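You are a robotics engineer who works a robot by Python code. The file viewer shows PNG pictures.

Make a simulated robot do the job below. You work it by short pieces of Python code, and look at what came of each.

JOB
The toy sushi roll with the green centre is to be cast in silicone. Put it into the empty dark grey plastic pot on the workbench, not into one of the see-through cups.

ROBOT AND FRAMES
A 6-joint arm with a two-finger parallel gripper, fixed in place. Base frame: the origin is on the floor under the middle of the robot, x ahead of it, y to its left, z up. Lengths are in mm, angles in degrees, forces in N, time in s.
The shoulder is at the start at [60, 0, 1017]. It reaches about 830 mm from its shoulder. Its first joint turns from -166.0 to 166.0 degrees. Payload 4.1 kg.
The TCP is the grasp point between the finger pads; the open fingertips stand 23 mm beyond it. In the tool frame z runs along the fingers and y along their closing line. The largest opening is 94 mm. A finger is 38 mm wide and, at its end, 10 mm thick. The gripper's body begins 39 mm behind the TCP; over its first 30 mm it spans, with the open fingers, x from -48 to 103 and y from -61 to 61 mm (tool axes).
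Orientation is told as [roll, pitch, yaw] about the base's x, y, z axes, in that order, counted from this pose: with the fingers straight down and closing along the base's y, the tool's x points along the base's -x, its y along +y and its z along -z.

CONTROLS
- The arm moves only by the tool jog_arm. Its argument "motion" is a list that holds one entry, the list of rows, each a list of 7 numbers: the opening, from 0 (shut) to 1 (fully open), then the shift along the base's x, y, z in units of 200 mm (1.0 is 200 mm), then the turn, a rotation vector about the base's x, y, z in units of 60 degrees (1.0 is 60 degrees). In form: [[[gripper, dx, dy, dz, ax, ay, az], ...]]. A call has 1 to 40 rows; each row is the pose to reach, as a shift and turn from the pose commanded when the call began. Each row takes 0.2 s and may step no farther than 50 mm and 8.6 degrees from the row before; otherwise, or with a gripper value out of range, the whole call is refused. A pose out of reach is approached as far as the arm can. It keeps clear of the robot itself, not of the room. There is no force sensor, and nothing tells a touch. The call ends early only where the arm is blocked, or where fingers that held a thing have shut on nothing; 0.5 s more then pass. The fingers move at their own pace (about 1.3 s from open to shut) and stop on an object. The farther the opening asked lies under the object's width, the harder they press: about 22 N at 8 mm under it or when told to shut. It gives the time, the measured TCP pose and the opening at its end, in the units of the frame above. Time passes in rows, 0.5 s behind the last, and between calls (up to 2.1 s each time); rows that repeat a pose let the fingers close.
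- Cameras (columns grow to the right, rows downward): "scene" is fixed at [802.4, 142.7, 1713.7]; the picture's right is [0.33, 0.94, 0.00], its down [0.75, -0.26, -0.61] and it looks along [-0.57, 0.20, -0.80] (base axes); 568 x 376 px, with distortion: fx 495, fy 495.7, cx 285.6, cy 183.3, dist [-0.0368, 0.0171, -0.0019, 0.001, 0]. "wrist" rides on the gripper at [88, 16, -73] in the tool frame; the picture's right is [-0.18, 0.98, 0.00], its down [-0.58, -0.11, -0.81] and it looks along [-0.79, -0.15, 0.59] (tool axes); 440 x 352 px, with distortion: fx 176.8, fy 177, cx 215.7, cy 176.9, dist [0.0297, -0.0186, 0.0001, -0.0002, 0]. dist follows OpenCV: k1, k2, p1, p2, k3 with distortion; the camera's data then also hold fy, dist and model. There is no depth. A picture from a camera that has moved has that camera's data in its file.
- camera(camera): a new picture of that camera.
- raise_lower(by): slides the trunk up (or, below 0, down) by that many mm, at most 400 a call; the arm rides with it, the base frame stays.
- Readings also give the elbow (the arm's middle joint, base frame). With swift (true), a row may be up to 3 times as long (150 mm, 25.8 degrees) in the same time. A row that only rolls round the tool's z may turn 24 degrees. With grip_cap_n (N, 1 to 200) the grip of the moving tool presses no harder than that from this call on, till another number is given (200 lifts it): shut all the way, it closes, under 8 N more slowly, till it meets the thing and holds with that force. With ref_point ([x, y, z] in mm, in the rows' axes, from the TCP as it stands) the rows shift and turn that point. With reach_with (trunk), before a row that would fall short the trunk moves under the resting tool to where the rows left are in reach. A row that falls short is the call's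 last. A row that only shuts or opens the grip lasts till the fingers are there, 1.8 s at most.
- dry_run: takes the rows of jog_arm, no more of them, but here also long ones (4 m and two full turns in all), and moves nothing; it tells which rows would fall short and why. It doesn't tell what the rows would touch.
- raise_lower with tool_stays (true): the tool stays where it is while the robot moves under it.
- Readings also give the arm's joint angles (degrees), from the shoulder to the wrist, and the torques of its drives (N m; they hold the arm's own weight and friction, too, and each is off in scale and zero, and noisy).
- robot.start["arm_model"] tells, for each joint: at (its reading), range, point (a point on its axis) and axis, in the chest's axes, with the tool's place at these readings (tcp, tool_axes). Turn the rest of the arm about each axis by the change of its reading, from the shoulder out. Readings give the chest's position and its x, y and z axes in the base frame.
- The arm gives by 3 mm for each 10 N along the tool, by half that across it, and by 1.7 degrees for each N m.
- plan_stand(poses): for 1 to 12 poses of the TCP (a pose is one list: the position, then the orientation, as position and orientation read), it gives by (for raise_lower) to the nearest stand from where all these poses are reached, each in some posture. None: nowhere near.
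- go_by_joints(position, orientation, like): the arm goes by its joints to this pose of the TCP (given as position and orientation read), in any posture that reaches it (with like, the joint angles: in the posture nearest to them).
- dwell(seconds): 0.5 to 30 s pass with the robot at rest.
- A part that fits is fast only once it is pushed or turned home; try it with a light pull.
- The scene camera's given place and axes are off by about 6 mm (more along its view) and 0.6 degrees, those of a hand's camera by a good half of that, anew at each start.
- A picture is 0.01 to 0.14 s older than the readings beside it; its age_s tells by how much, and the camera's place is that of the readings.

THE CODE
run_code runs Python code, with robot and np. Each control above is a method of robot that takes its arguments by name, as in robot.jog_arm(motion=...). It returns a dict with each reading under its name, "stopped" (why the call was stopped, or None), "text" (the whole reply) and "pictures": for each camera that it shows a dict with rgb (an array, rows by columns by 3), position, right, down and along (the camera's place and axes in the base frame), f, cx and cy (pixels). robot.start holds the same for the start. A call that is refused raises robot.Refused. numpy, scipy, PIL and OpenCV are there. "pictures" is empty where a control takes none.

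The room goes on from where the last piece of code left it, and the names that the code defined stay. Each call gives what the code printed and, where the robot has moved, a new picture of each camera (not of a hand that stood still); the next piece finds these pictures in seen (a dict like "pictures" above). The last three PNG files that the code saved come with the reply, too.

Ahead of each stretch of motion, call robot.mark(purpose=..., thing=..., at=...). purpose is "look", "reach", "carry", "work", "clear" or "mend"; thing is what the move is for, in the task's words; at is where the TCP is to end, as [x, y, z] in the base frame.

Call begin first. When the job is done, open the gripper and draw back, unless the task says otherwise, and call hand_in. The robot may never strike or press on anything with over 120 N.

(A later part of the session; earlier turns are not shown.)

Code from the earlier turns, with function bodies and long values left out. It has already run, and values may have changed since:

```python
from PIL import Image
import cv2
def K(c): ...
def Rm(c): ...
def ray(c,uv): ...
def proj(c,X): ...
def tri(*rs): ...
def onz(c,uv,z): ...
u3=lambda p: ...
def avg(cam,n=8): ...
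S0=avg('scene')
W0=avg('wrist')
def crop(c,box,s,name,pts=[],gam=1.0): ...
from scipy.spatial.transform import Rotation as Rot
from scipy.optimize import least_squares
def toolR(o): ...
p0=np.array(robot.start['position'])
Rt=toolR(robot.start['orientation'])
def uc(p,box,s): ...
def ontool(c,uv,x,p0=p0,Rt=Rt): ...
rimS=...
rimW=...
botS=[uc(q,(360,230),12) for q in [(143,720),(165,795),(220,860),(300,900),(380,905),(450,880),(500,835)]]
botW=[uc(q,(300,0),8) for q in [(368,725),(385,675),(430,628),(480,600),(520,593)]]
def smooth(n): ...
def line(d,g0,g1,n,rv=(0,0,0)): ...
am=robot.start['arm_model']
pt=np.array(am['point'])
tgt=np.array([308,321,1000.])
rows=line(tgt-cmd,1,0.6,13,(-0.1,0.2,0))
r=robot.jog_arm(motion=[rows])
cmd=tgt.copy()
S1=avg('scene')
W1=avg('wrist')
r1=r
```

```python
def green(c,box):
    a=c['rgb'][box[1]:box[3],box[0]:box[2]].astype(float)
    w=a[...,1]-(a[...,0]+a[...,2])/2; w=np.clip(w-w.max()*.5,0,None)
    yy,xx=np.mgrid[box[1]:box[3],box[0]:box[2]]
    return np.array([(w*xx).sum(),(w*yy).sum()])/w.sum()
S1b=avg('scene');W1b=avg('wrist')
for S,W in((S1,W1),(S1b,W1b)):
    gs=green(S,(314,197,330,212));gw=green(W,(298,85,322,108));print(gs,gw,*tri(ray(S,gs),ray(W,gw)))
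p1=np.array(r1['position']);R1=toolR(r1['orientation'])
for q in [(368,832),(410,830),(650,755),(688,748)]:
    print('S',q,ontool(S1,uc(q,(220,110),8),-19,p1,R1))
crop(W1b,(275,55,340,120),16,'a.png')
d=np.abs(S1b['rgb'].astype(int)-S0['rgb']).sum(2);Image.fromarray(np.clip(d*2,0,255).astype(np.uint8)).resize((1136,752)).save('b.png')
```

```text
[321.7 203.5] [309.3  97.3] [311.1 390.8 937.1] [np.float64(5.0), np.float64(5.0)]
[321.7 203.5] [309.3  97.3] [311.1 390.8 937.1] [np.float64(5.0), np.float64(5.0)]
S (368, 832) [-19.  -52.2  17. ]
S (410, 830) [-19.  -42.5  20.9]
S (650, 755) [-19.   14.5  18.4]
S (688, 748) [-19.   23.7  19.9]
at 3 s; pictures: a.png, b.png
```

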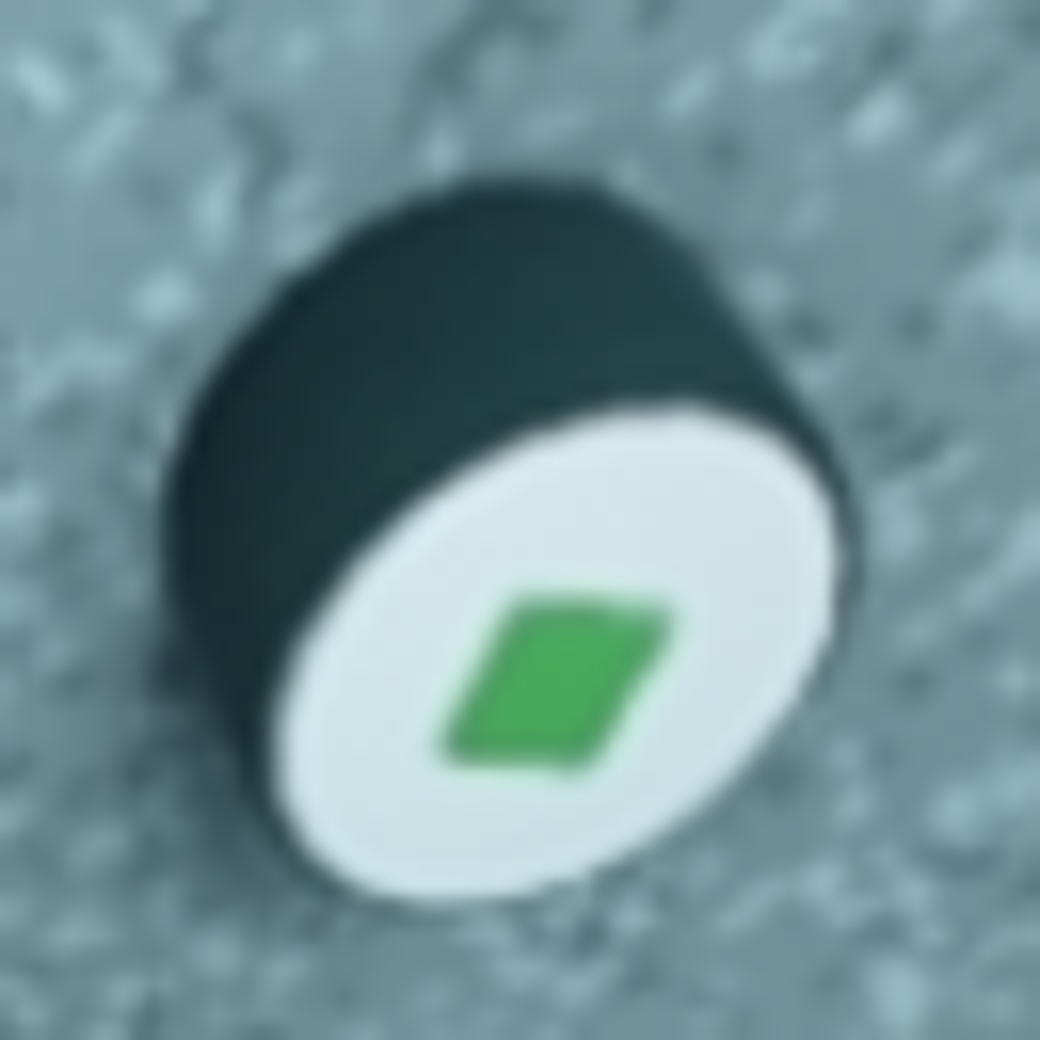

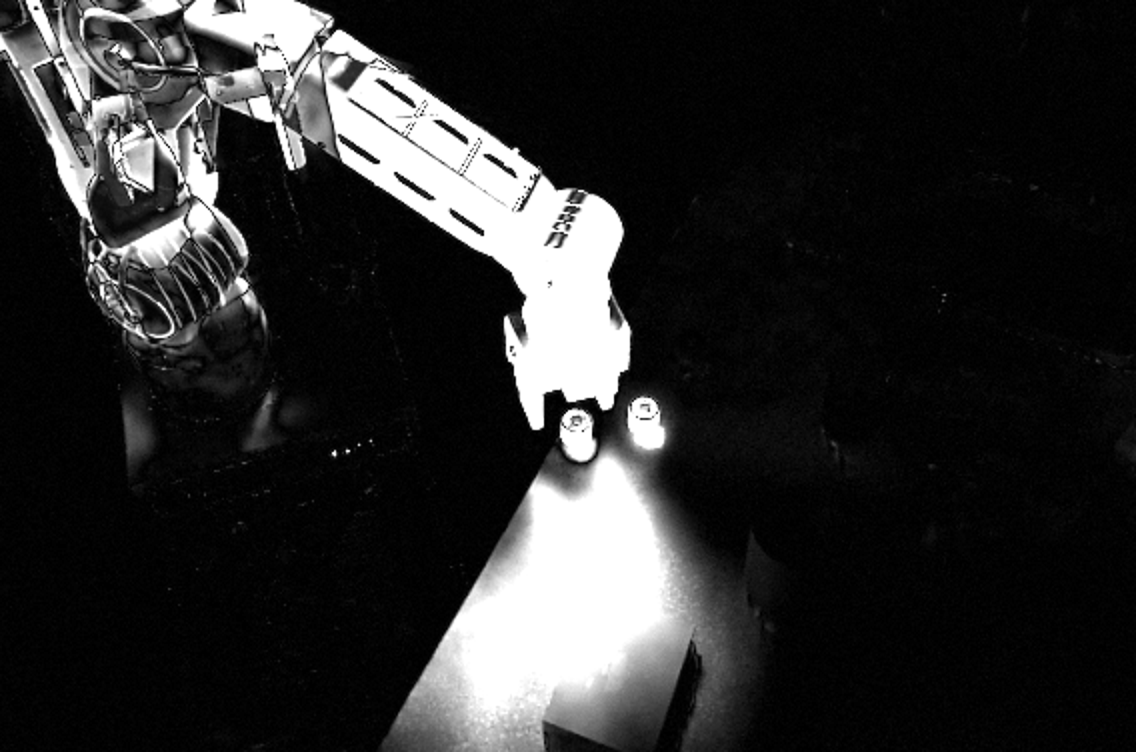

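```python
poses={'W0':(W0,p0,Rt),'W1':(W1,p1,R1)}
def camS(x):
    c=dict(S0);R=Rot.from_rotvec(np.radians(x[3:6])).as_matrix()
    c['position']=S0['position']+x[:3]
    for k in('right','down','along'):c[k]=R@S0[k]
    return c
def camW(x,W,Rt_):
    c=dict(W);R=Rot.from_rotvec(Rt_@np.radians(x[3:6])).as_matrix()
    c['position']=W['position']+Rt_@x[:3]
    for k in('right','down','along'):c[k]=R@W[k]
    return c
topW1=[uc(q,(275,55),16) for q in [(272,750),(300,640),(380,535),(500,450),(600,412),(680,405),(780,440),(835,530),(828,630),(770,740),(660,840),(540,892),(430,902),(330,865)]]
botW1=[uc(q,(275,55),16) for q in [(163,520),(190,410),(260,310),(350,230),(440,188),(520,175),(600,185)]]
rolltopS=[uc(q,(220,110),8) for q in [(762,755),(780,788),(815,800),(850,790),(872,755),(855,718),(818,707),(780,720)]]
rollbotS=[uc(q,(220,110),8) for q in [(755,810),(775,842),(812,857),(850,845),(873,812)]]
stat=[((895,887),(900,257)),((1042,938),(966,315)),((1219,988),(1037,330)),((1351,1034),(1075,358)),((1641,977),(1237,362))]
edgeS=[u3(q) for q in [(570,1125),(703,885),(840,665),(1150,105)]]
names=['zt','px','py','pz','pr','pb','sx','sy','sz','sr','sb','fw','fz']
x0=np.r_[np.zeros(12),915,506,440,1008,36.5,28,311,395,939,13,14.5,17,24]
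def circ(c,pts,cx,cy,z,r,sig):
    X=np.array([onz(c,u,z) for u in pts]);dist=np.linalg.norm(X-c['position'],axis=1)
    return (np.linalg.norm(X[:,:2]-[cx,cy],axis=1)-r)/(dist/c['f'])/sig
extra=[]
def res(x):
    v=dict(zip(names,x[12:]));S=camS(x[:6]);Ws={k:camW(x[6:12],W,R) for k,(W,p,R) in poses.items()}
    o=[x[:3]/6,x[3:6]/.5,x[6:9]/3,x[9:12]/.3,[(v['fw']-18)/2,(v['fz']-23)/1.]]
    o+=[circ(S,rimS,v['px'],v['py'],v['pz'],v['pr'],.7),circ(Ws['W0'],rimW,v['px'],v['py'],v['pz'],v['pr'],.8)]
    o+=[circ(S,botS,v['px'],v['py'],v['zt'],v['pb'],.7),circ(Ws['W0'],botW,v['px'],v['py'],v['zt'],v['pb'],.8)]
    o+=[circ(S,rolltopS,v['sx'],v['sy'],v['sz'],v['sr'],.7),circ(Ws['W1'],topW1,v['sx'],v['sy'],v['sz'],v['sr'],1)]
    o+=[circ(S,rollbotS,v['sx'],v['sy'],v['zt'],v['sb'],.7),circ(Ws['W1'],botW1,v['sx'],v['sy'],v['zt'],v['sb'],1)]
    for i,(a,b) in enumerate(stat):
        X,_=tri(ray(S,u3(a)),ray(Ws['W0'],u3(b)))
        o+=[(proj(S,X)[0]-u3(a))/1.5,(proj(Ws['W0'],X)[0]-u3(b))/1.5]
        if i in(2,3):o+=[[(X[2]-v['zt']-1)/4]]
    for p,R,g,box,a,b in[(p0,Rt,94.2,(20,0),(372,820),(1005,675)),(p1,R1,55.9,(220,110),(410,830),(650,757))]:
        for s,q in((-1,a),(1,b)): o+=[(proj(S,p+R@[-v['fw'],s*g/2,v['fz']])[0]-uc(q,box,8))/.8]
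    for q,t in[((1022,105),(1,1)),((325,217),(1,-1)),((425,375),(-1,-1)),((992,300),(-1,1))]:
        o+=[(proj(Ws['W0'],p0+Rt@[t[0]*v['fw'],t[1]*47.1,v['fz']])[0]-uc(q,(80,90),5))/1.5]
    for f in extra:o+=f(v,S,Ws)
    return np.concatenate([np.ravel(a) for a in o])
sol=least_squares(res,x0);x=sol.x;sd=np.sqrt(np.diag(np.linalg.inv(sol.jac.T@sol.jac)))
print(x[:12].round(2),sol.cost,len(sol.fun));print({n:(round(a,1),round(b,1)) for n,a,b in zip(names,x[12:].tolist(),sd[12:].tolist())})
```

```text
[-1.2 -3.5  7.2  0.6 -0.3 -0.6  2.3 -0.2 -3.2 -0.3 -0.1 -0.1] 12.710923116086088 124
{'zt': (911.6, 2.6), 'px': (509.1, 1.5), 'py': (447.2, 1.7), 'pz': (1011.5, 2.5), 'pr': (37.0, 0.3), 'pb': (28.9, 0.8), 'sx': (312.8, 0.8), 'sy': (399.2, 0.8), 'sz': (934.8, 1.7), 'sr': (13.5, 0.3), 'sb': (14.3, 0.7), 'fw': (17.5, 0.7), 'fz': (23.6, 0.9)}
at 3 s; pictures: none, as the robot has not moved
```

```python
robot.mark(purpose="reach",thing="toy sushi roll with the green centre",at=[313,399,947])
tgt=np.array([311.5,399,972.]);d=tgt-cmd
rows=[[.6,d[0]*s/200,d[1]*s/200,d[2]*s*s/200,0,0,0] for s in smooth(5).tolist()]
r=robot.jog_arm(motion=[rows]);print(r['text']);cmd=tgt.copy()
S2=avg('scene');W2=avg('wrist');r2=r;p2=np.array(r['position']);R2=toolR(r['orientation'])
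v=dict(zip(names,x[12:]))
def ring(cx,cy,z,r,n=24):
    a=np.arange(n)*2*np.pi/n;return np.c_[cx+r*np.cos(a),cy+r*np.sin(a),np.full(n,z)]
crop(camW(x[6:12],W2,R2),(150,70,290,190),9,'a.png',[ring(v['sx'],v['sy'],v['sz'],v['sr']),ring(v['sx'],v['sy'],v['zt'],v['sb'])])
crop(S2,(260,130,380,250),8,'b.png')
```

```text
time_s: 4.8
position: [315.0, 400.0, 971.5]
orientation: [-0.1, -0.1, 0.0]
gripper_width: 55.9
joint angles: [-57.5, 24.9, 0.0, 94.8, -0.2, 60.4, 57.7]
joint torques: [0.57, -14.06, 0.3, -6.44, 0.03, -0.12, -0.08]
elbow: [149.0, 135.0, 1286.3]
joints allow a turn about the tool's z of: [110.0, -230.0]
trunk travel left (down, up): [-447.0, 143.0]
chest position: [-0.4, 0.4, 1017.0]
chest axes: [[1.0, 0.0, 0.0], [0.0, 1.0, -0.0001], [0.0, 0.0001, 1.0]]
at 5 s; pictures: scene, wrist, a.png, b.png
```

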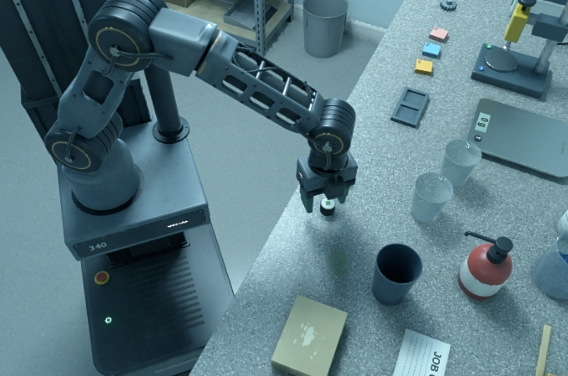

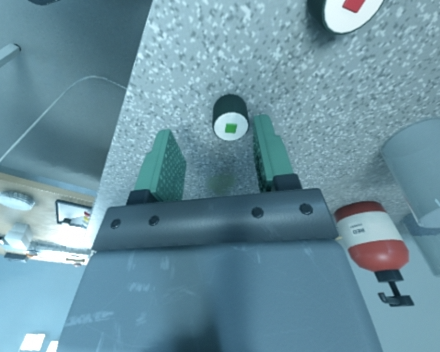

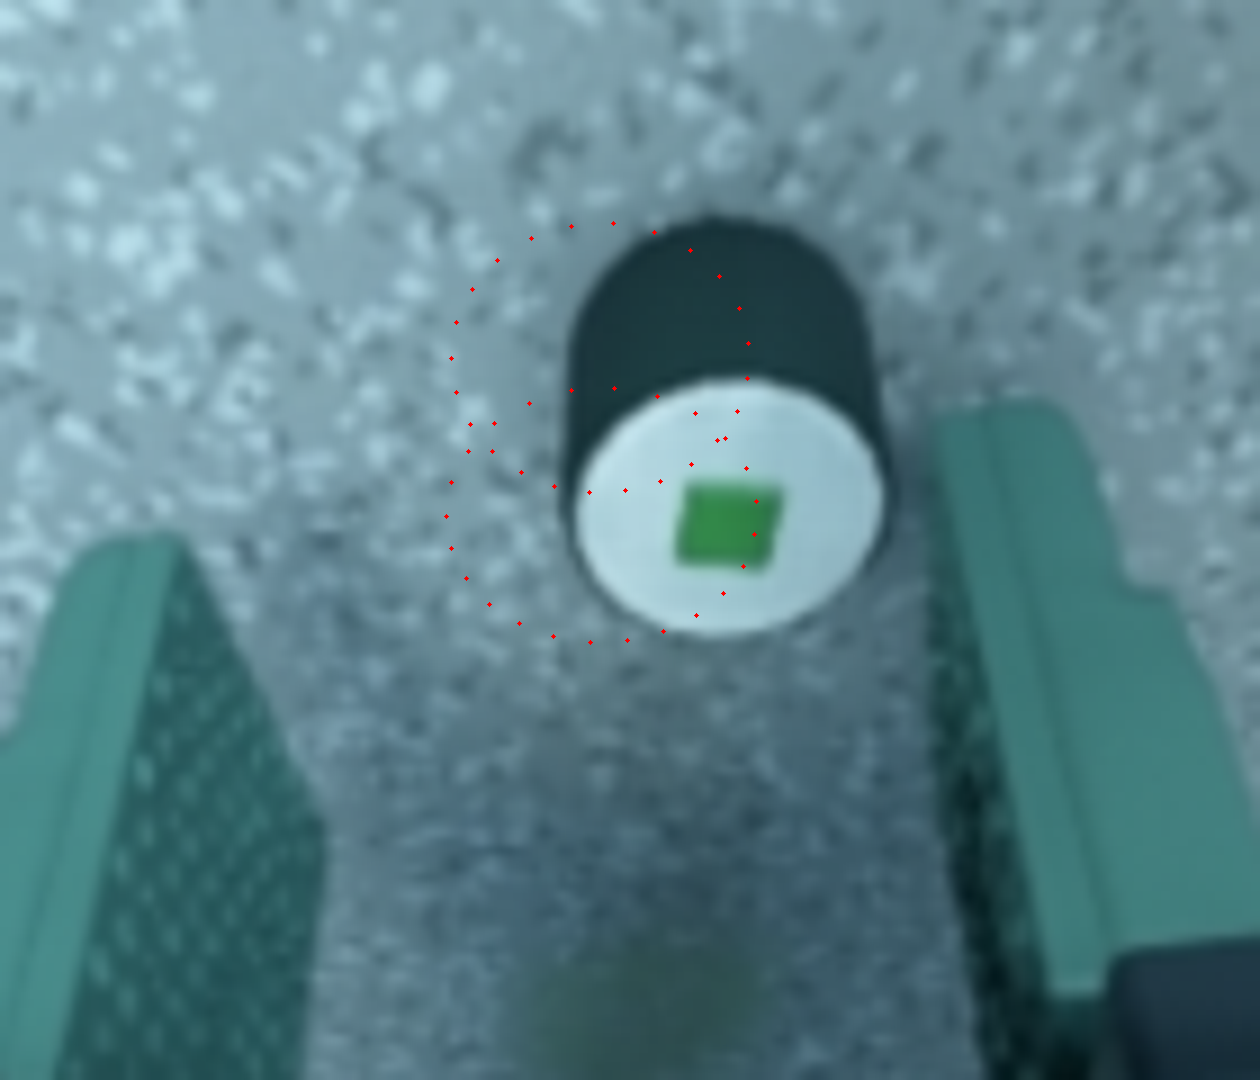

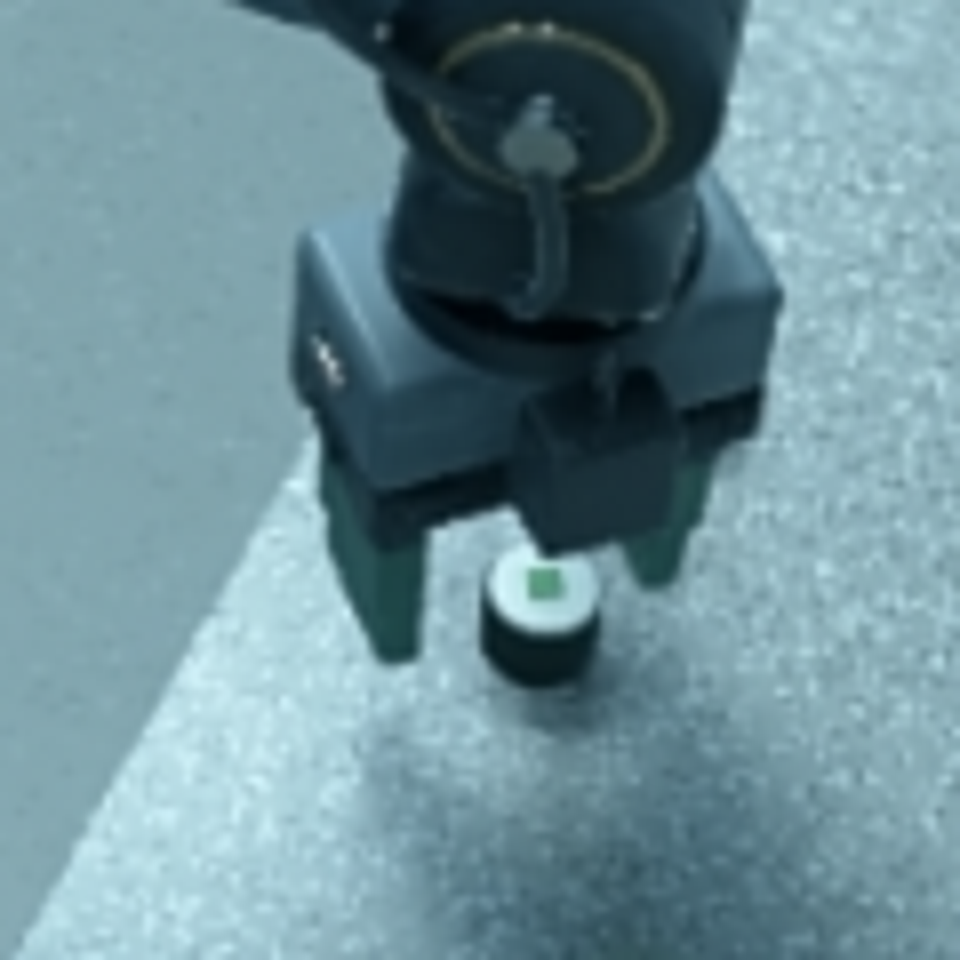

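```python
g_a=green(W2,(220,118,243,138))
r=robot.dwell(seconds=0.5);print(r['time_s'],r['position'],r['orientation'])
S2=avg('scene');W2=avg('wrist');p2=np.array(r['position']);R2=toolR(r['orientation'])
print(g_a,green(W2,(220,118,243,138)))
crop(W2,(150,70,290,190),9,'a.png')
crop(W2,(0,0,440,352),3,'b.png')
```

```text
5.3 [315.1, 399.9, 971.6] [-0.1, -0.1, 0.0]
[230.2 127.8] [230.5 127.4]
at 5 s; pictures: scene, wrist, a.png, b.png
```

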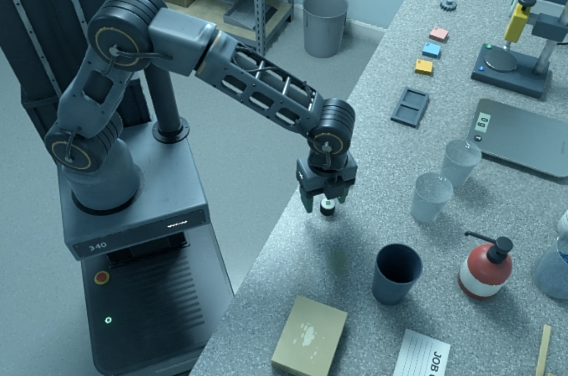

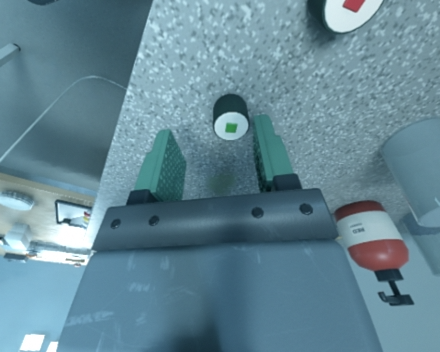

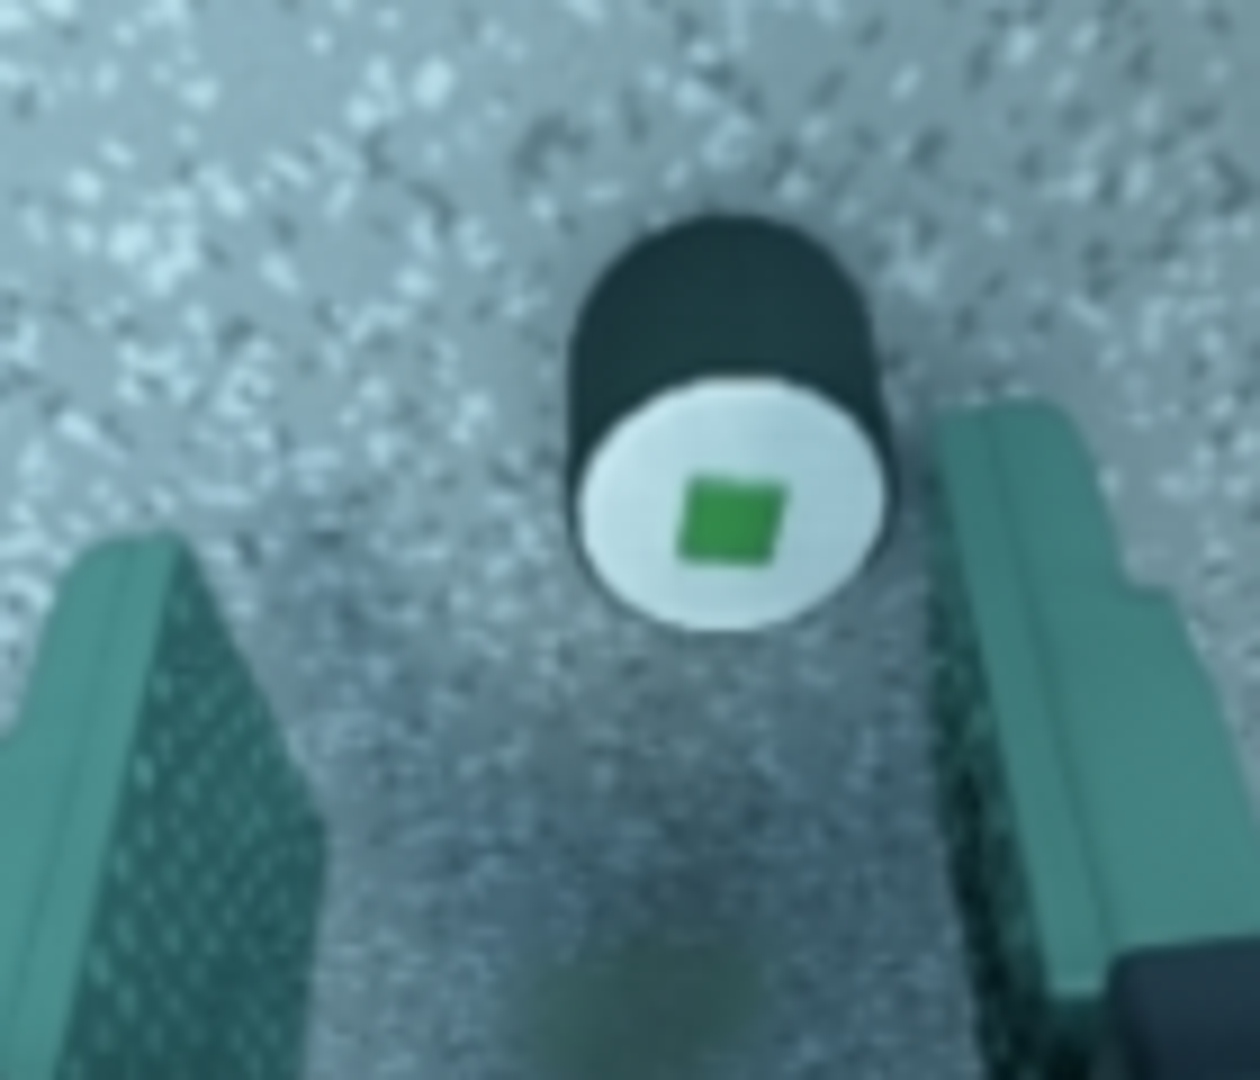

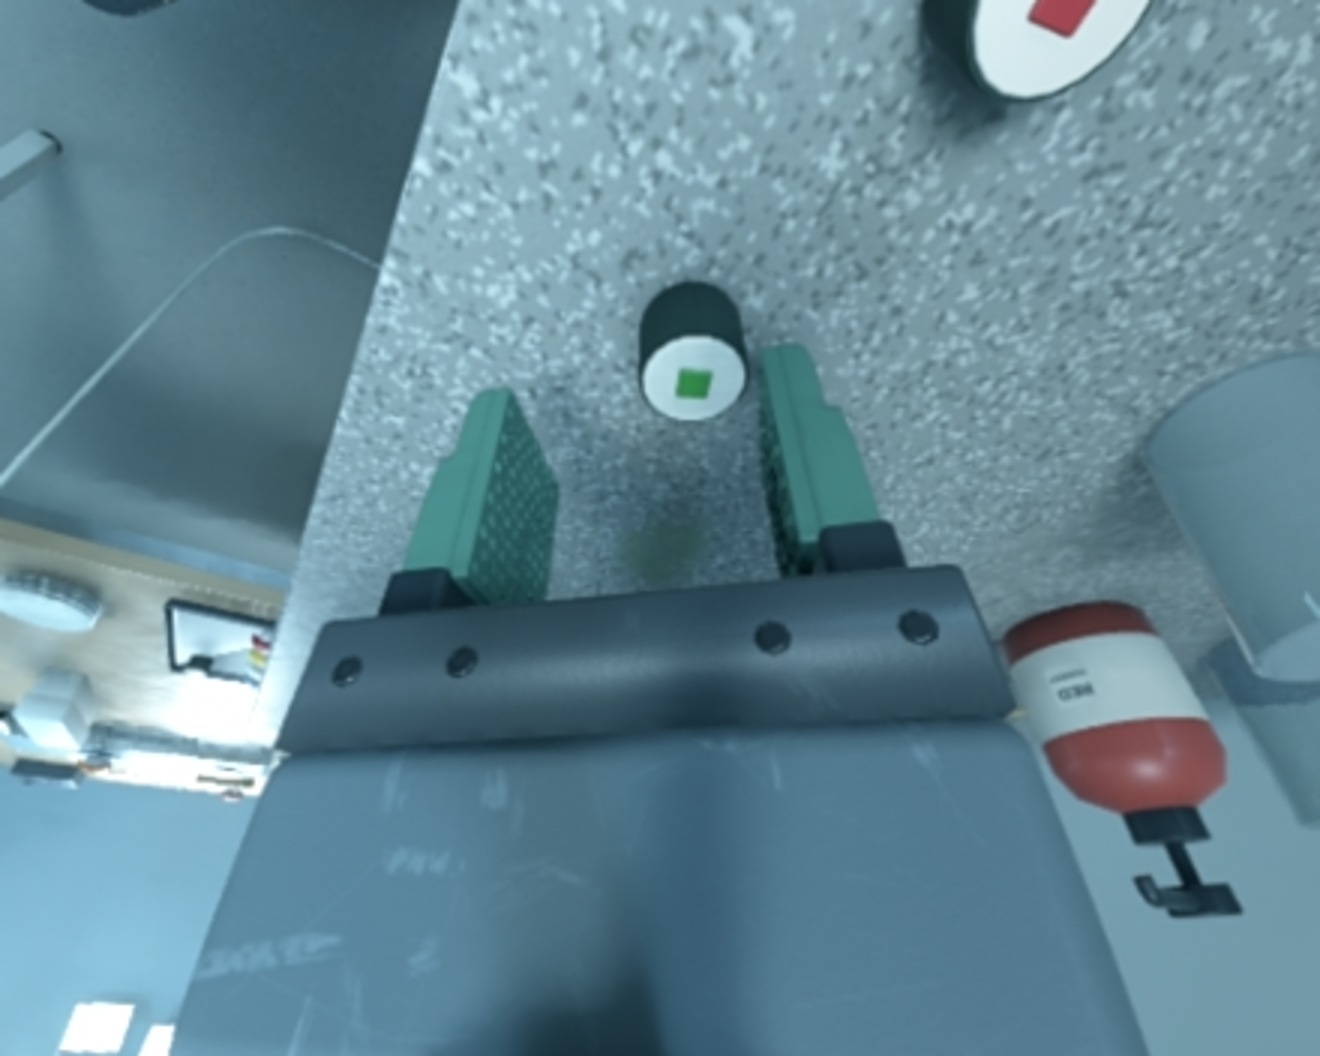

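```python
poses['W2']=(W2,p2,R2)
def ortho(c,z,x0_,x1_,y0_,y1_,s=2):
    xs=np.arange(x0_,x1_,1/s);ys=np.arange(y0_,y1_,1/s);Xg,Yg=np.meshgrid(xs,ys,indexing='ij')
    u=proj(c,np.c_[Xg.ravel(),Yg.ravel(),np.full(Xg.size,z)]).reshape(*Xg.shape,2).astype(np.float32)
    g=cv2.remap(c['rgb'].astype(np.float32).mean(2),u[...,0],u[...,1],cv2.INTER_CUBIC)
    return cv2.GaussianBlur(g,(0,0),1.2)-cv2.GaussianBlur(g,(0,0),8)
def match(ca,cb,centres,z,h=14,m=8):
    out=[]
    for cx,cy in centres:
        A=ortho(ca,z,cx-h,cx+h,cy-h,cy+h);B=ortho(cb,z,cx-h-m,cx+h+m,cy-h-m,cy+h+m)
        M=cv2.matchTemplate(B,A,cv2.TM_CCOEFF_NORMED);i,j=np.unravel_index(M.argmax(),M.shape)
        if M.max()<.55 or min(i,j)==0 or max(i,j)==M.shape[0]-1: print((cx,cy),'no',round(float(M.max()),2));continue
        sub=lambda a,b,c_:(a-c_)/(2*(a-2*b+c_))
        dx=(i+sub(*M[i-1:i+2,j]))/2-m;dy=(j+sub(*M[i,j-1:j+2]))/2-m
        print((cx,cy),round(float(M.max()),2),round(dx,1),round(dy,1))
        out.append((proj(ca,[cx,cy,z])[0],proj(cb,[cx+dx,cy+dy,z])[0]))
    return out
cW1=camW(x[6:12],W1,R1);cW2=camW(x[6:12],W2,R2);cS=camS(x[:6])
m12=match(cW1,cW2,[(270,390),(275,420),(290,360),(300,445),(330,470),(310,490),(320,345)],v['zt'])
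print()
mS2=match(cS,cW2,[(270,390),(275,420),(290,360),(300,445),(330,470),(310,490),(350,510),(325,360)],v['zt'])
```

```text
(270, 390) no 0.46
(275, 420) 0.62 -0.0 0.0
(290, 360) 0.97 -0.2 0.5
(300, 445) 0.96 -0.0 -0.3
(330, 470) 0.97 -0.2 -0.4
(310, 490) 0.78 -0.0 -0.6
(320, 345) 0.69 -0.6 0.7

(270, 390) 0.81 -0.3 0.4
(275, 420) 0.78 -0.1 0.0
(290, 360) no 0.29
(300, 445) 0.81 -0.5 -0.6
(330, 470) 0.85 -0.7 -1.1
(310, 490) 0.81 -0.3 -1.0
(350, 510) 0.85 -0.8 -1.6
(325, 360) no 0.51
at 5 s; pictures: none, as the robot has not moved
```

```python
b2=lambda L:[uc(q,(150,70),9) for q in L]
topW2=b2([(580,510),(600,445),(660,393),(740,376),(820,395),(872,445),(885,500),(860,570),(800,615),(720,632),(640,608),(595,562)])
botW2=b2([(572,340),(600,280),(650,235),(725,212),(800,230),(850,280),(870,325)])
names=['zt','px','py','pz','pr','pb','sx','sy','sz','sr','sb','fw','fz','tx','ty']
def ex1(v,S,Ws):
    o=[circ(Ws['W2'],topW2,v['tx'],v['ty'],v['sz'],v['sr'],.7),circ(Ws['W2'],botW2,v['tx'],v['ty'],v['zt'],v['sb'],.7)]
    for a,b in m12:o+=[(proj(Ws['W2'],onz(Ws['W1'],a,v['zt']))[0]-b)/1.]
    for a,b in mS2:o+=[(proj(S,onz(Ws['W2'],b,v['zt']))[0]-a)/.4]
    o+=[(proj(S,[v['tx'],v['ty'],v['sz']+.5])[0]-uc((543,583),(260,130),8))/.5]
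    for s,q in((-1,(417,658)),(1,(640,589))): o+=[(proj(S,p2+R2@[-v['fw'],s*55.9/2,v['fz']])[0]-uc(q,(260,130),8))/.8]
    return o
extra=[ex1]
def solve(x0):
    global x,v
    sol=least_squares(res,x0);x=sol.x;sd=np.sqrt(np.diag(np.linalg.inv(sol.jac.T@sol.jac)));v=dict(zip(names,x[12:]))
    print(x[:12].round(2),sol.cost,len(sol.fun));print({n:(round(a,1),round(b,1)) for n,a,b in zip(names,x[12:].tolist(),sd[12:].tolist())})
solve(np.r_[x,313,410])
```

```text
[-1.6 -4.1  6.5  0.6 -0.3 -0.7  2.4  0.4 -3.4 -0.2 -0.1 -0.1] 18.619630105774835 173
{'zt': (910.9, 1.2), 'px': (509.3, 1.1), 'py': (446.7, 1.2), 'pz': (1011.1, 1.8), 'pr': (37.0, 0.3), 'pb': (28.8, 0.8), 'sx': (313.1, 0.7), 'sy': (399.4, 0.6), 'sz': (934.5, 1.3), 'sr': (13.5, 0.2), 'sb': (14.1, 0.3), 'fw': (17.4, 0.6), 'fz': (23.6, 0.9), 'tx': (314.5, 0.7), 'ty': (410.7, 0.5)}
at 5 s; pictures: none, as the robot has not moved
```

```python
robot.mark(purpose="reach",thing="toy sushi roll with the green centre",at=[314.5,410.7,946])
d=np.array([314.5,410.7,946.])-p2
rows=[[g,d[0]*a/200,d[1]*a/200,d[2]*b/200,0,0,0] for g,a,b in [(.6,.45,.15),(.58,.9,.5),(.52,1,.85),(.46,1,1),(0,1,1)]]
r=robot.jog_arm(motion=[rows],grip_cap_n=12);print(r['text'])
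S3=avg('scene');W3=avg('wrist');p3=np.array(r['position']);R3=toolR(r['orientation'])
crop(camW(x[6:12],W3,R3),(150,80,290,200),9,'a.png',[ring(v['tx'],v['ty'],v['sz'],v['sr']),ring(v['tx'],v['ty'],v['zt'],v['sb'])])
```

```text
time_s: 7.5
position: [313.3, 410.2, 945.2]
orientation: [-0.2, -0.1, 0.0]
gripper_width: 28.5
joint angles: [-58.5, 28.2, 0.0, 94.6, -0.3, 57.4, 58.6]
joint torques: [0.59, -14.37, 0.36, -6.26, -0.02, -0.1, -0.05]
elbow: [155.5, 153.0, 1271.4]
joints allow a turn about the tool's z of: [110.0, -230.0]
trunk travel left (down, up): [-447.0, 143.0]
chest position: [-0.4, 0.4, 1017.0]
chest axes: [[1.0, 0.0, 0.0001], [0.0, 1.0, -0.0001], [-0.0001, 0.0001, 1.0]]
at 8 s; pictures: scene, wrist, a.png
```

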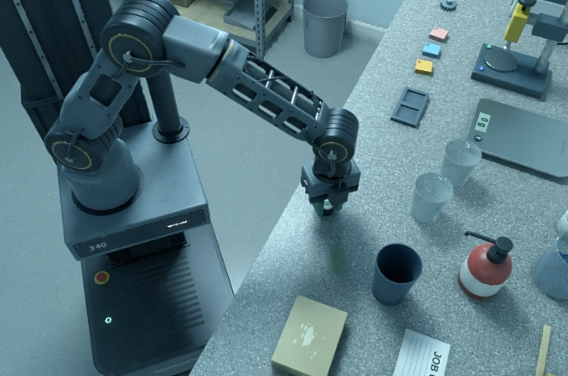

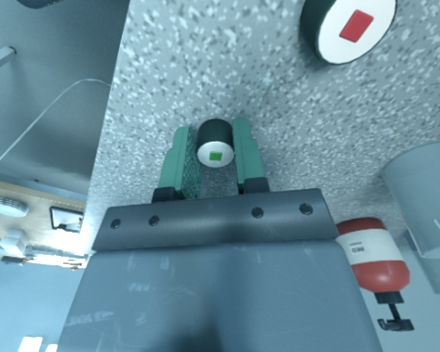

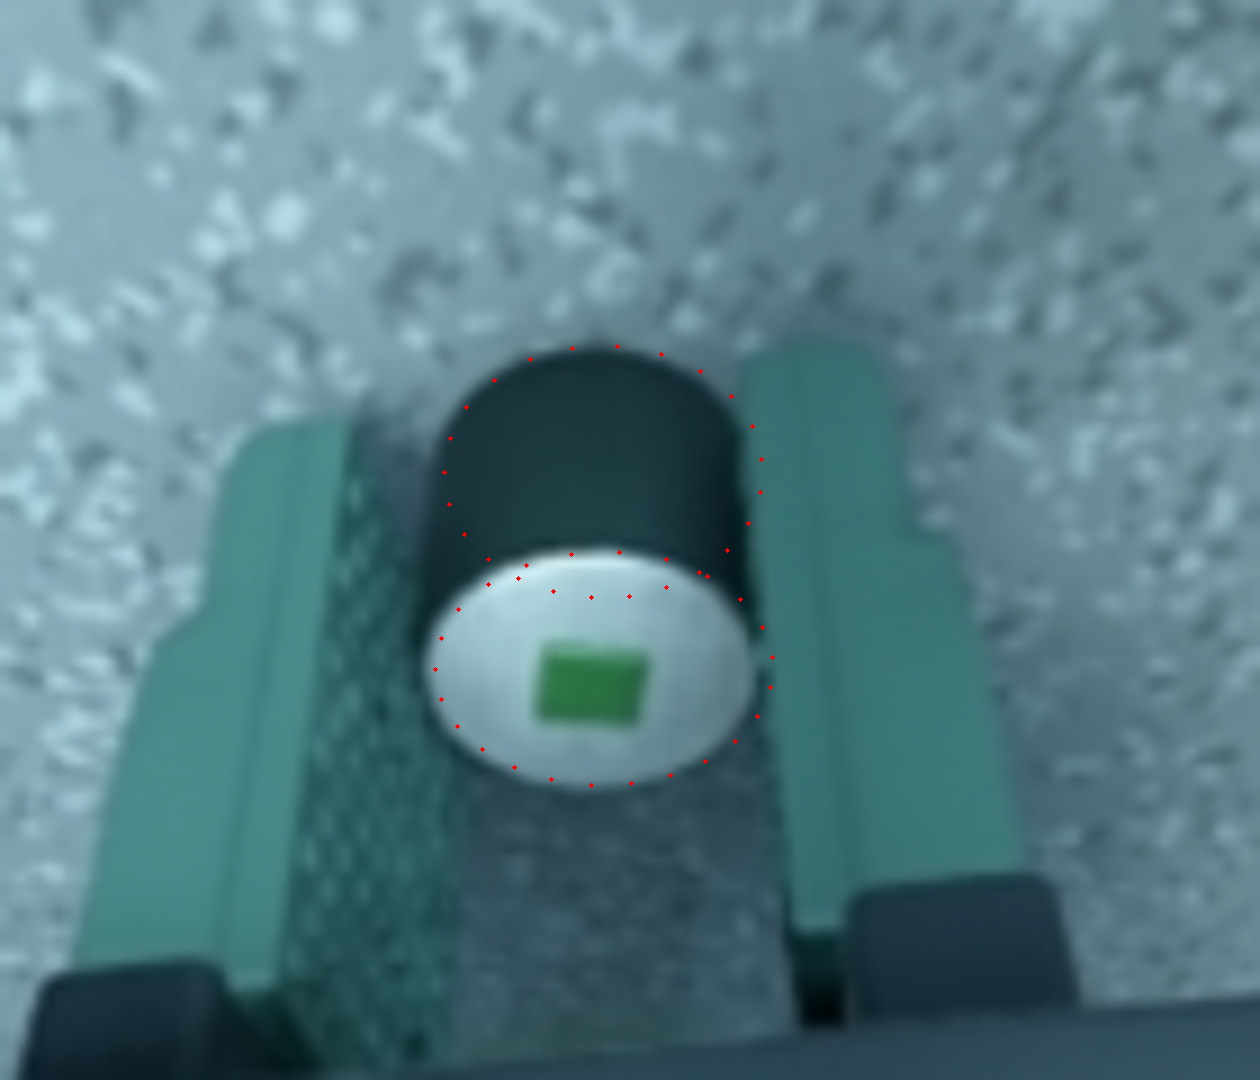

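```python
robot.mark(purpose="carry",thing="toy sushi roll with the green centre",at=[509.3,446.7,1056])
r=robot.raise_lower(by=125);print(r['text'])
pc=np.array(r['position']);d=np.array([509.3,446.7,1056])-pc
rows=[[0,d[0]*s/200,d[1]*s/200,d[2]*s**4/200,0,0,0] for s in smooth(10).tolist()]
t=robot.dry_run(motion=[rows])['text'];print(t)
Sx=robot.camera(camera='scene')['pictures']['scene']
chg=np.abs(Sx['rgb'][240:305,370:425].astype(float)-S3['rgb'][240:305,370:425]).mean();print('pot change',chg)
if 'every row is in reach' in t and r['gripper_width']>24 and chg<10:
    r=robot.jog_arm(motion=[rows]);print(r['text'])
S4=avg('scene');W4=avg('wrist');p4=np.array(r['position']);R4=toolR(r['orientation'])
rg=[ring(v['px'],v['py'],v['pz'],v['pr'],36),ring(v['px'],v['py'],v['zt'],v['pb'])]
crop(camW(x[6:12],W4,R4),(140,55,290,205),8,'a.png',rg,gam=.7)
cs=camS(x[:6]);cs['rgb']=S4['rgb'];crop(cs,(355,210,455,310),11,'b.png',rg,gam=.7)
```

```text
time_s: 9.6
position: [312.9, 411.1, 1070.0]
orientation: [-0.2, -0.1, 0.0]
gripper_width: 28.5
joint angles: [-58.5, 28.3, 0.0, 94.3, -0.3, 57.6, 58.6]
joint torques: [0.35, -14.63, 0.2, -6.81, -0.04, 0.07, -0.05]
elbow: [154.0, 156.1, 1399.4]
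trunk travel left (down, up): [-572.0, 18.0]
chest position: [-0.1, 1.0, 1141.7]
chest axes: [[1.0, 0.0, 0.0001], [0.0, 1.0, -0.0001], [-0.0001, 0.0001, 1.0]]
every row is in reach
pot change 4.666946386946387
time_s: 12.1
position: [508.9, 445.5, 1056.9]
orientation: [0.0, 0.0, 0.1]
gripper_width: 28.5
joint angles: [-44.7, 62.2, 0.0, 37.4, 0.0, 80.2, 44.6]
joint torques: [0.31, -20.0, 0.24, -7.49, -0.01, 0.07, -0.05]
elbow: [267.8, 204.6, 1255.9]
joints allow a turn about the tool's z of: [120.0, -210.0]
trunk travel left (down, up): [-572.0, 18.0]
chest position: [0.0, 1.1, 1141.8]
chest axes: [[1.0, 0.0, 0.0], [0.0, 1.0, -0.0002], [0.0, 0.0002, 1.0]]
at 12 s; pictures: scene, wrist, a.png, b.png
```

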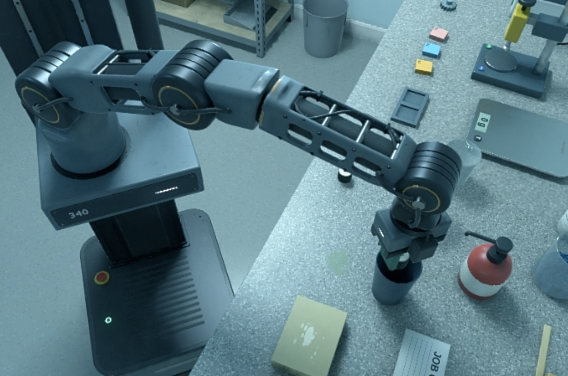

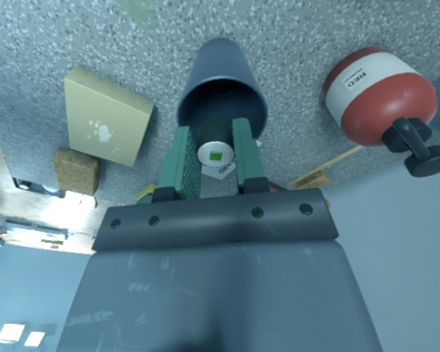

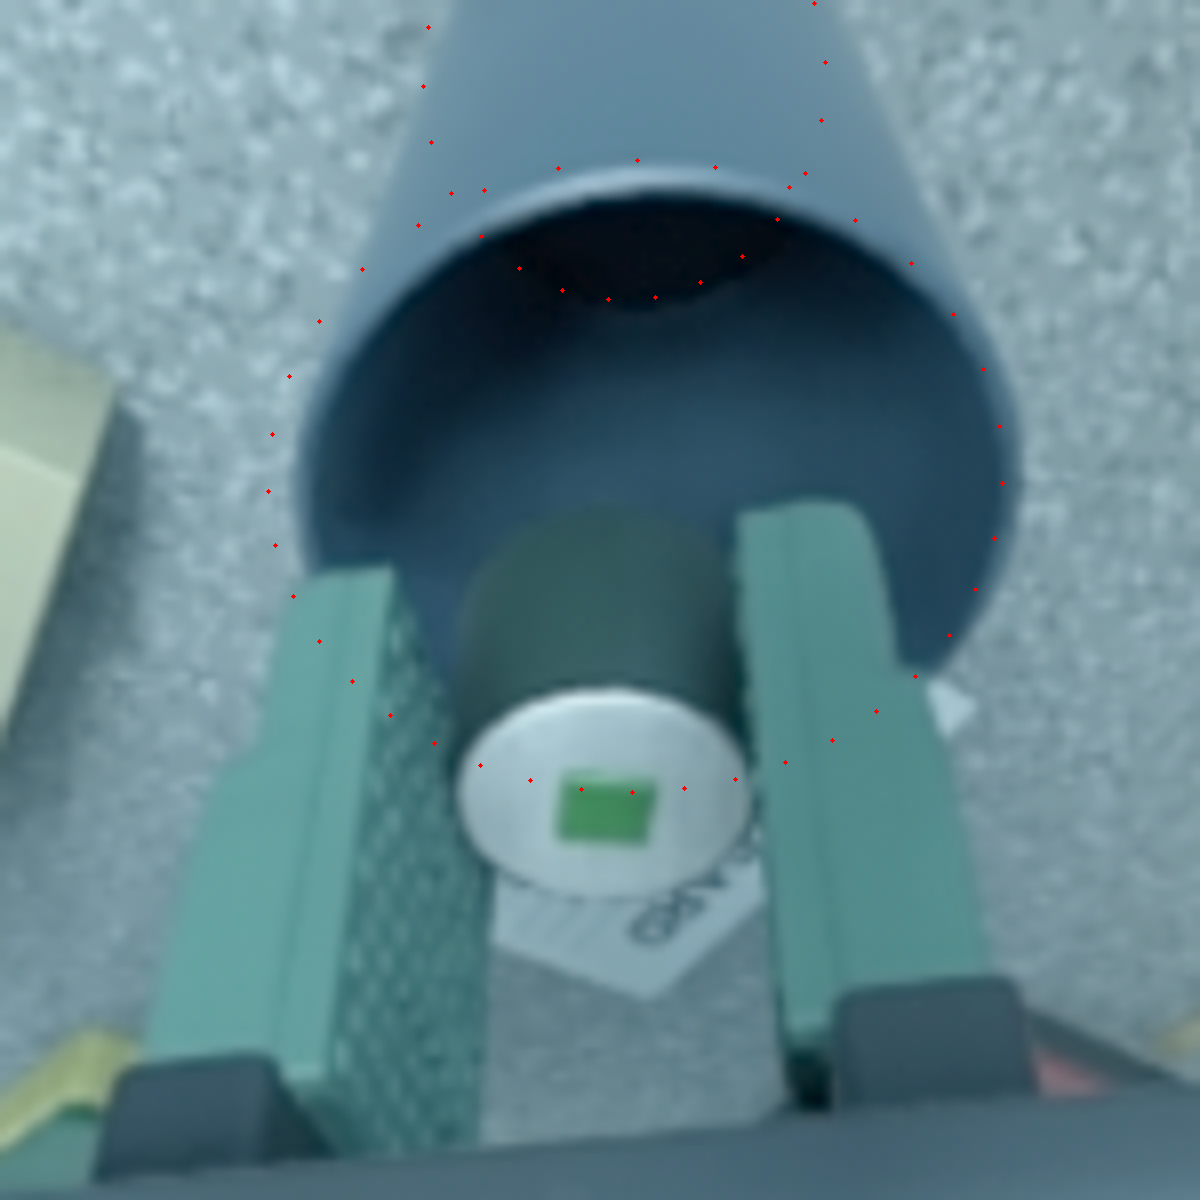

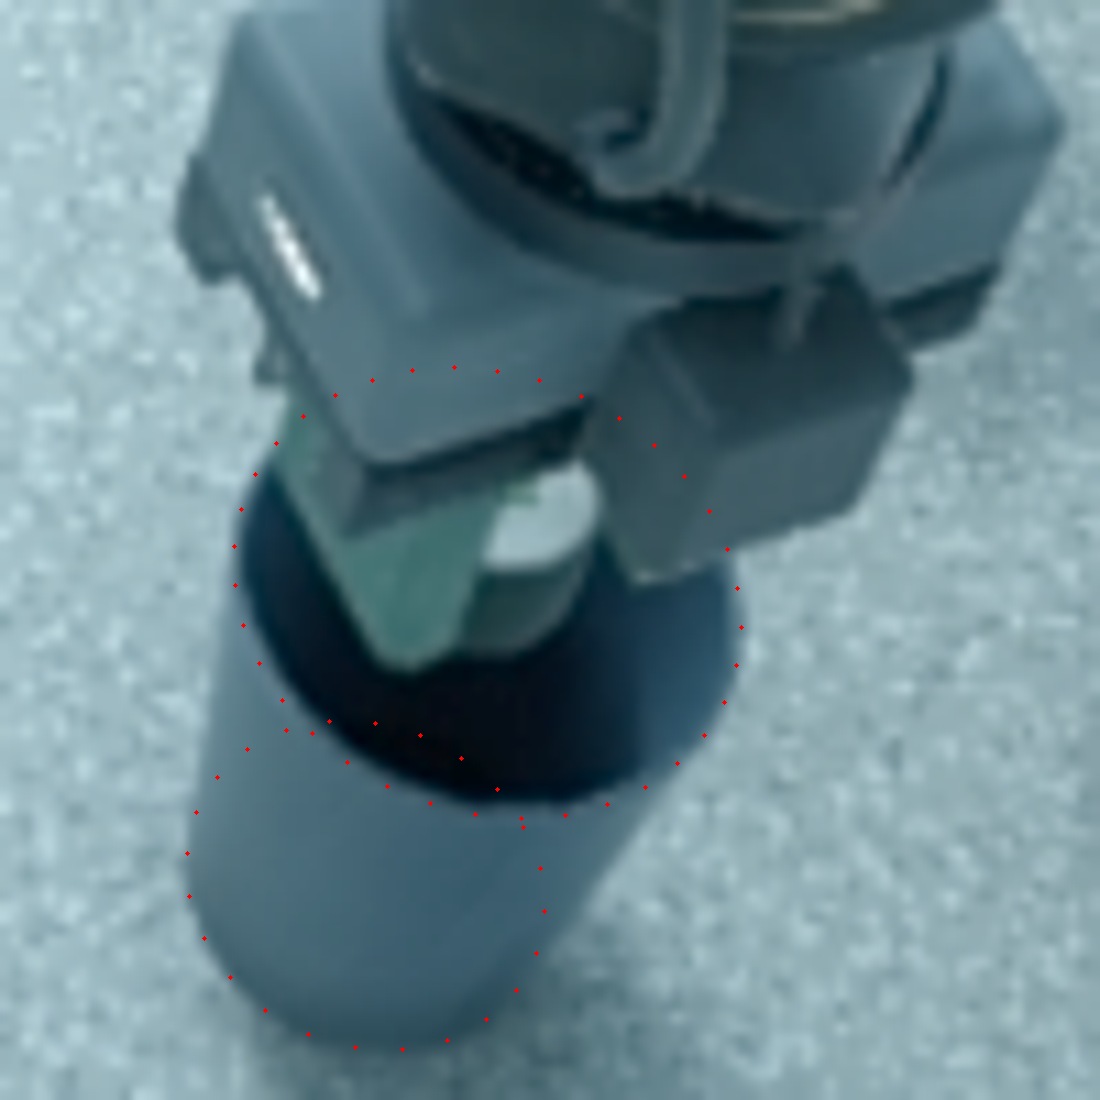

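```python
poses['W4']=(W4,p4,R4)
b4=lambda L:[uc(q,(140,55),8) for q in L]
outW4=b4([(300,545),(295,480),(305,410),(560,177),(655,163),(750,175),(1010,395),(1023,470),(1015,545),(985,610),(945,665)])
inW4=b4([(316,540),(311,480),(328,400),(385,312),(470,243),(560,203),(655,190),(750,200),(840,228),(920,282),(980,365),(1005,470),(993,550)])
names=names[:15]+['pi']
def ex2(v,S,Ws):
    return [circ(Ws['W4'],outW4,v['px'],v['py'],v['pz'],v['pr'],.6),circ(Ws['W4'],inW4,v['px'],v['py'],v['pz'],v['pi'],.6)]
extra=[ex1,ex2];solve(np.r_[x[:27],35])
cW4=camW(x[6:12],W4,R4)
for q in [(738,513),(865,515),(895,655),(930,675),(992,970),(1020,985),(393,568),(290,595),(255,745),(220,775),(142,1050),(112,1080)]:
    print(q,ontool(cW4,b4([q])[0],v['fw'],p4,R4))
X=np.array([onz(cW4,u,v['pz'])[:2] for u in inW4]);print(least_squares(lambda p:np.linalg.norm(X-p[:2],axis=1)-p[2],[509,447,35]).x)
rg=[ring(v['px'],v['py'],v['pz'],v['pi'],36),ring(v['px'],v['py'],v['zt'],v['pb']),ring(p4[0]+1.2,p4[1],p4[2]-10.7,13.5)]
crop(cW4,(140,30,290,180),8,'a.png',rg,gam=.7)
cs=camS(x[:6]);cs['rgb']=S4['rgb'];crop(cs,(355,210,455,310),11,'b.png',rg,gam=.7)
cW2=camW(x[6:12],W2,R2)
print('nozzle',tri(ray(cs,u3((1400,700))),ray(cW2,u3((1148,895)))))
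```

```text
[ 2.3  0.9  9.3  0.5 -0.3 -0.3  2.9  0.  -3.4 -0.2 -0.2 -0.2] 22.285226698373254 197
{'zt': (910.8, 1.2), 'px': (509.9, 0.7), 'py': (448.8, 0.5), 'pz': (1010.9, 1.4), 'pr': (37.0, 0.2), 'pb': (29.1, 0.5), 'sx': (313.1, 0.6), 'sy': (399.6, 0.6), 'sz': (934.2, 1.3), 'sr': (13.5, 0.2), 'sb': (14.2, 0.3), 'fw': (17.6, 0.6), 'fz': (23.6, 0.9), 'tx': (314.5, 0.7), 'ty': (410.7, 0.5), 'pi': (35.1, 0.3)}
(738, 513) [17.6 12.5 23.5]
(865, 515) [17.6 22.6 20.6]
(895, 655) [17.6 22.9  3.8]
(930, 675) [17.6 25.1  1.2]
(992, 970) [ 17.6  25.3 -25.3]
(1020, 985) [ 17.6  26.7 -26.6]
(393, 568) [ 17.6 -17.2  23.5]
(290, 595) [ 17.6 -26.3  22. ]
(255, 745) [ 17.6 -26.9   4. ]
(220, 775) [ 17.6 -29.3   1.2]
(142, 1050) [ 17.6 -30.7 -24.1]
(112, 1080) [ 17.6 -32.4 -26.3]
[510.  448.8  35.2]
nozzle (array([ 510.8,  563.4, 1041.7]), [np.float64(0.5), np.float64(0.5)])
at 12 s; pictures: a.png, b.png
```

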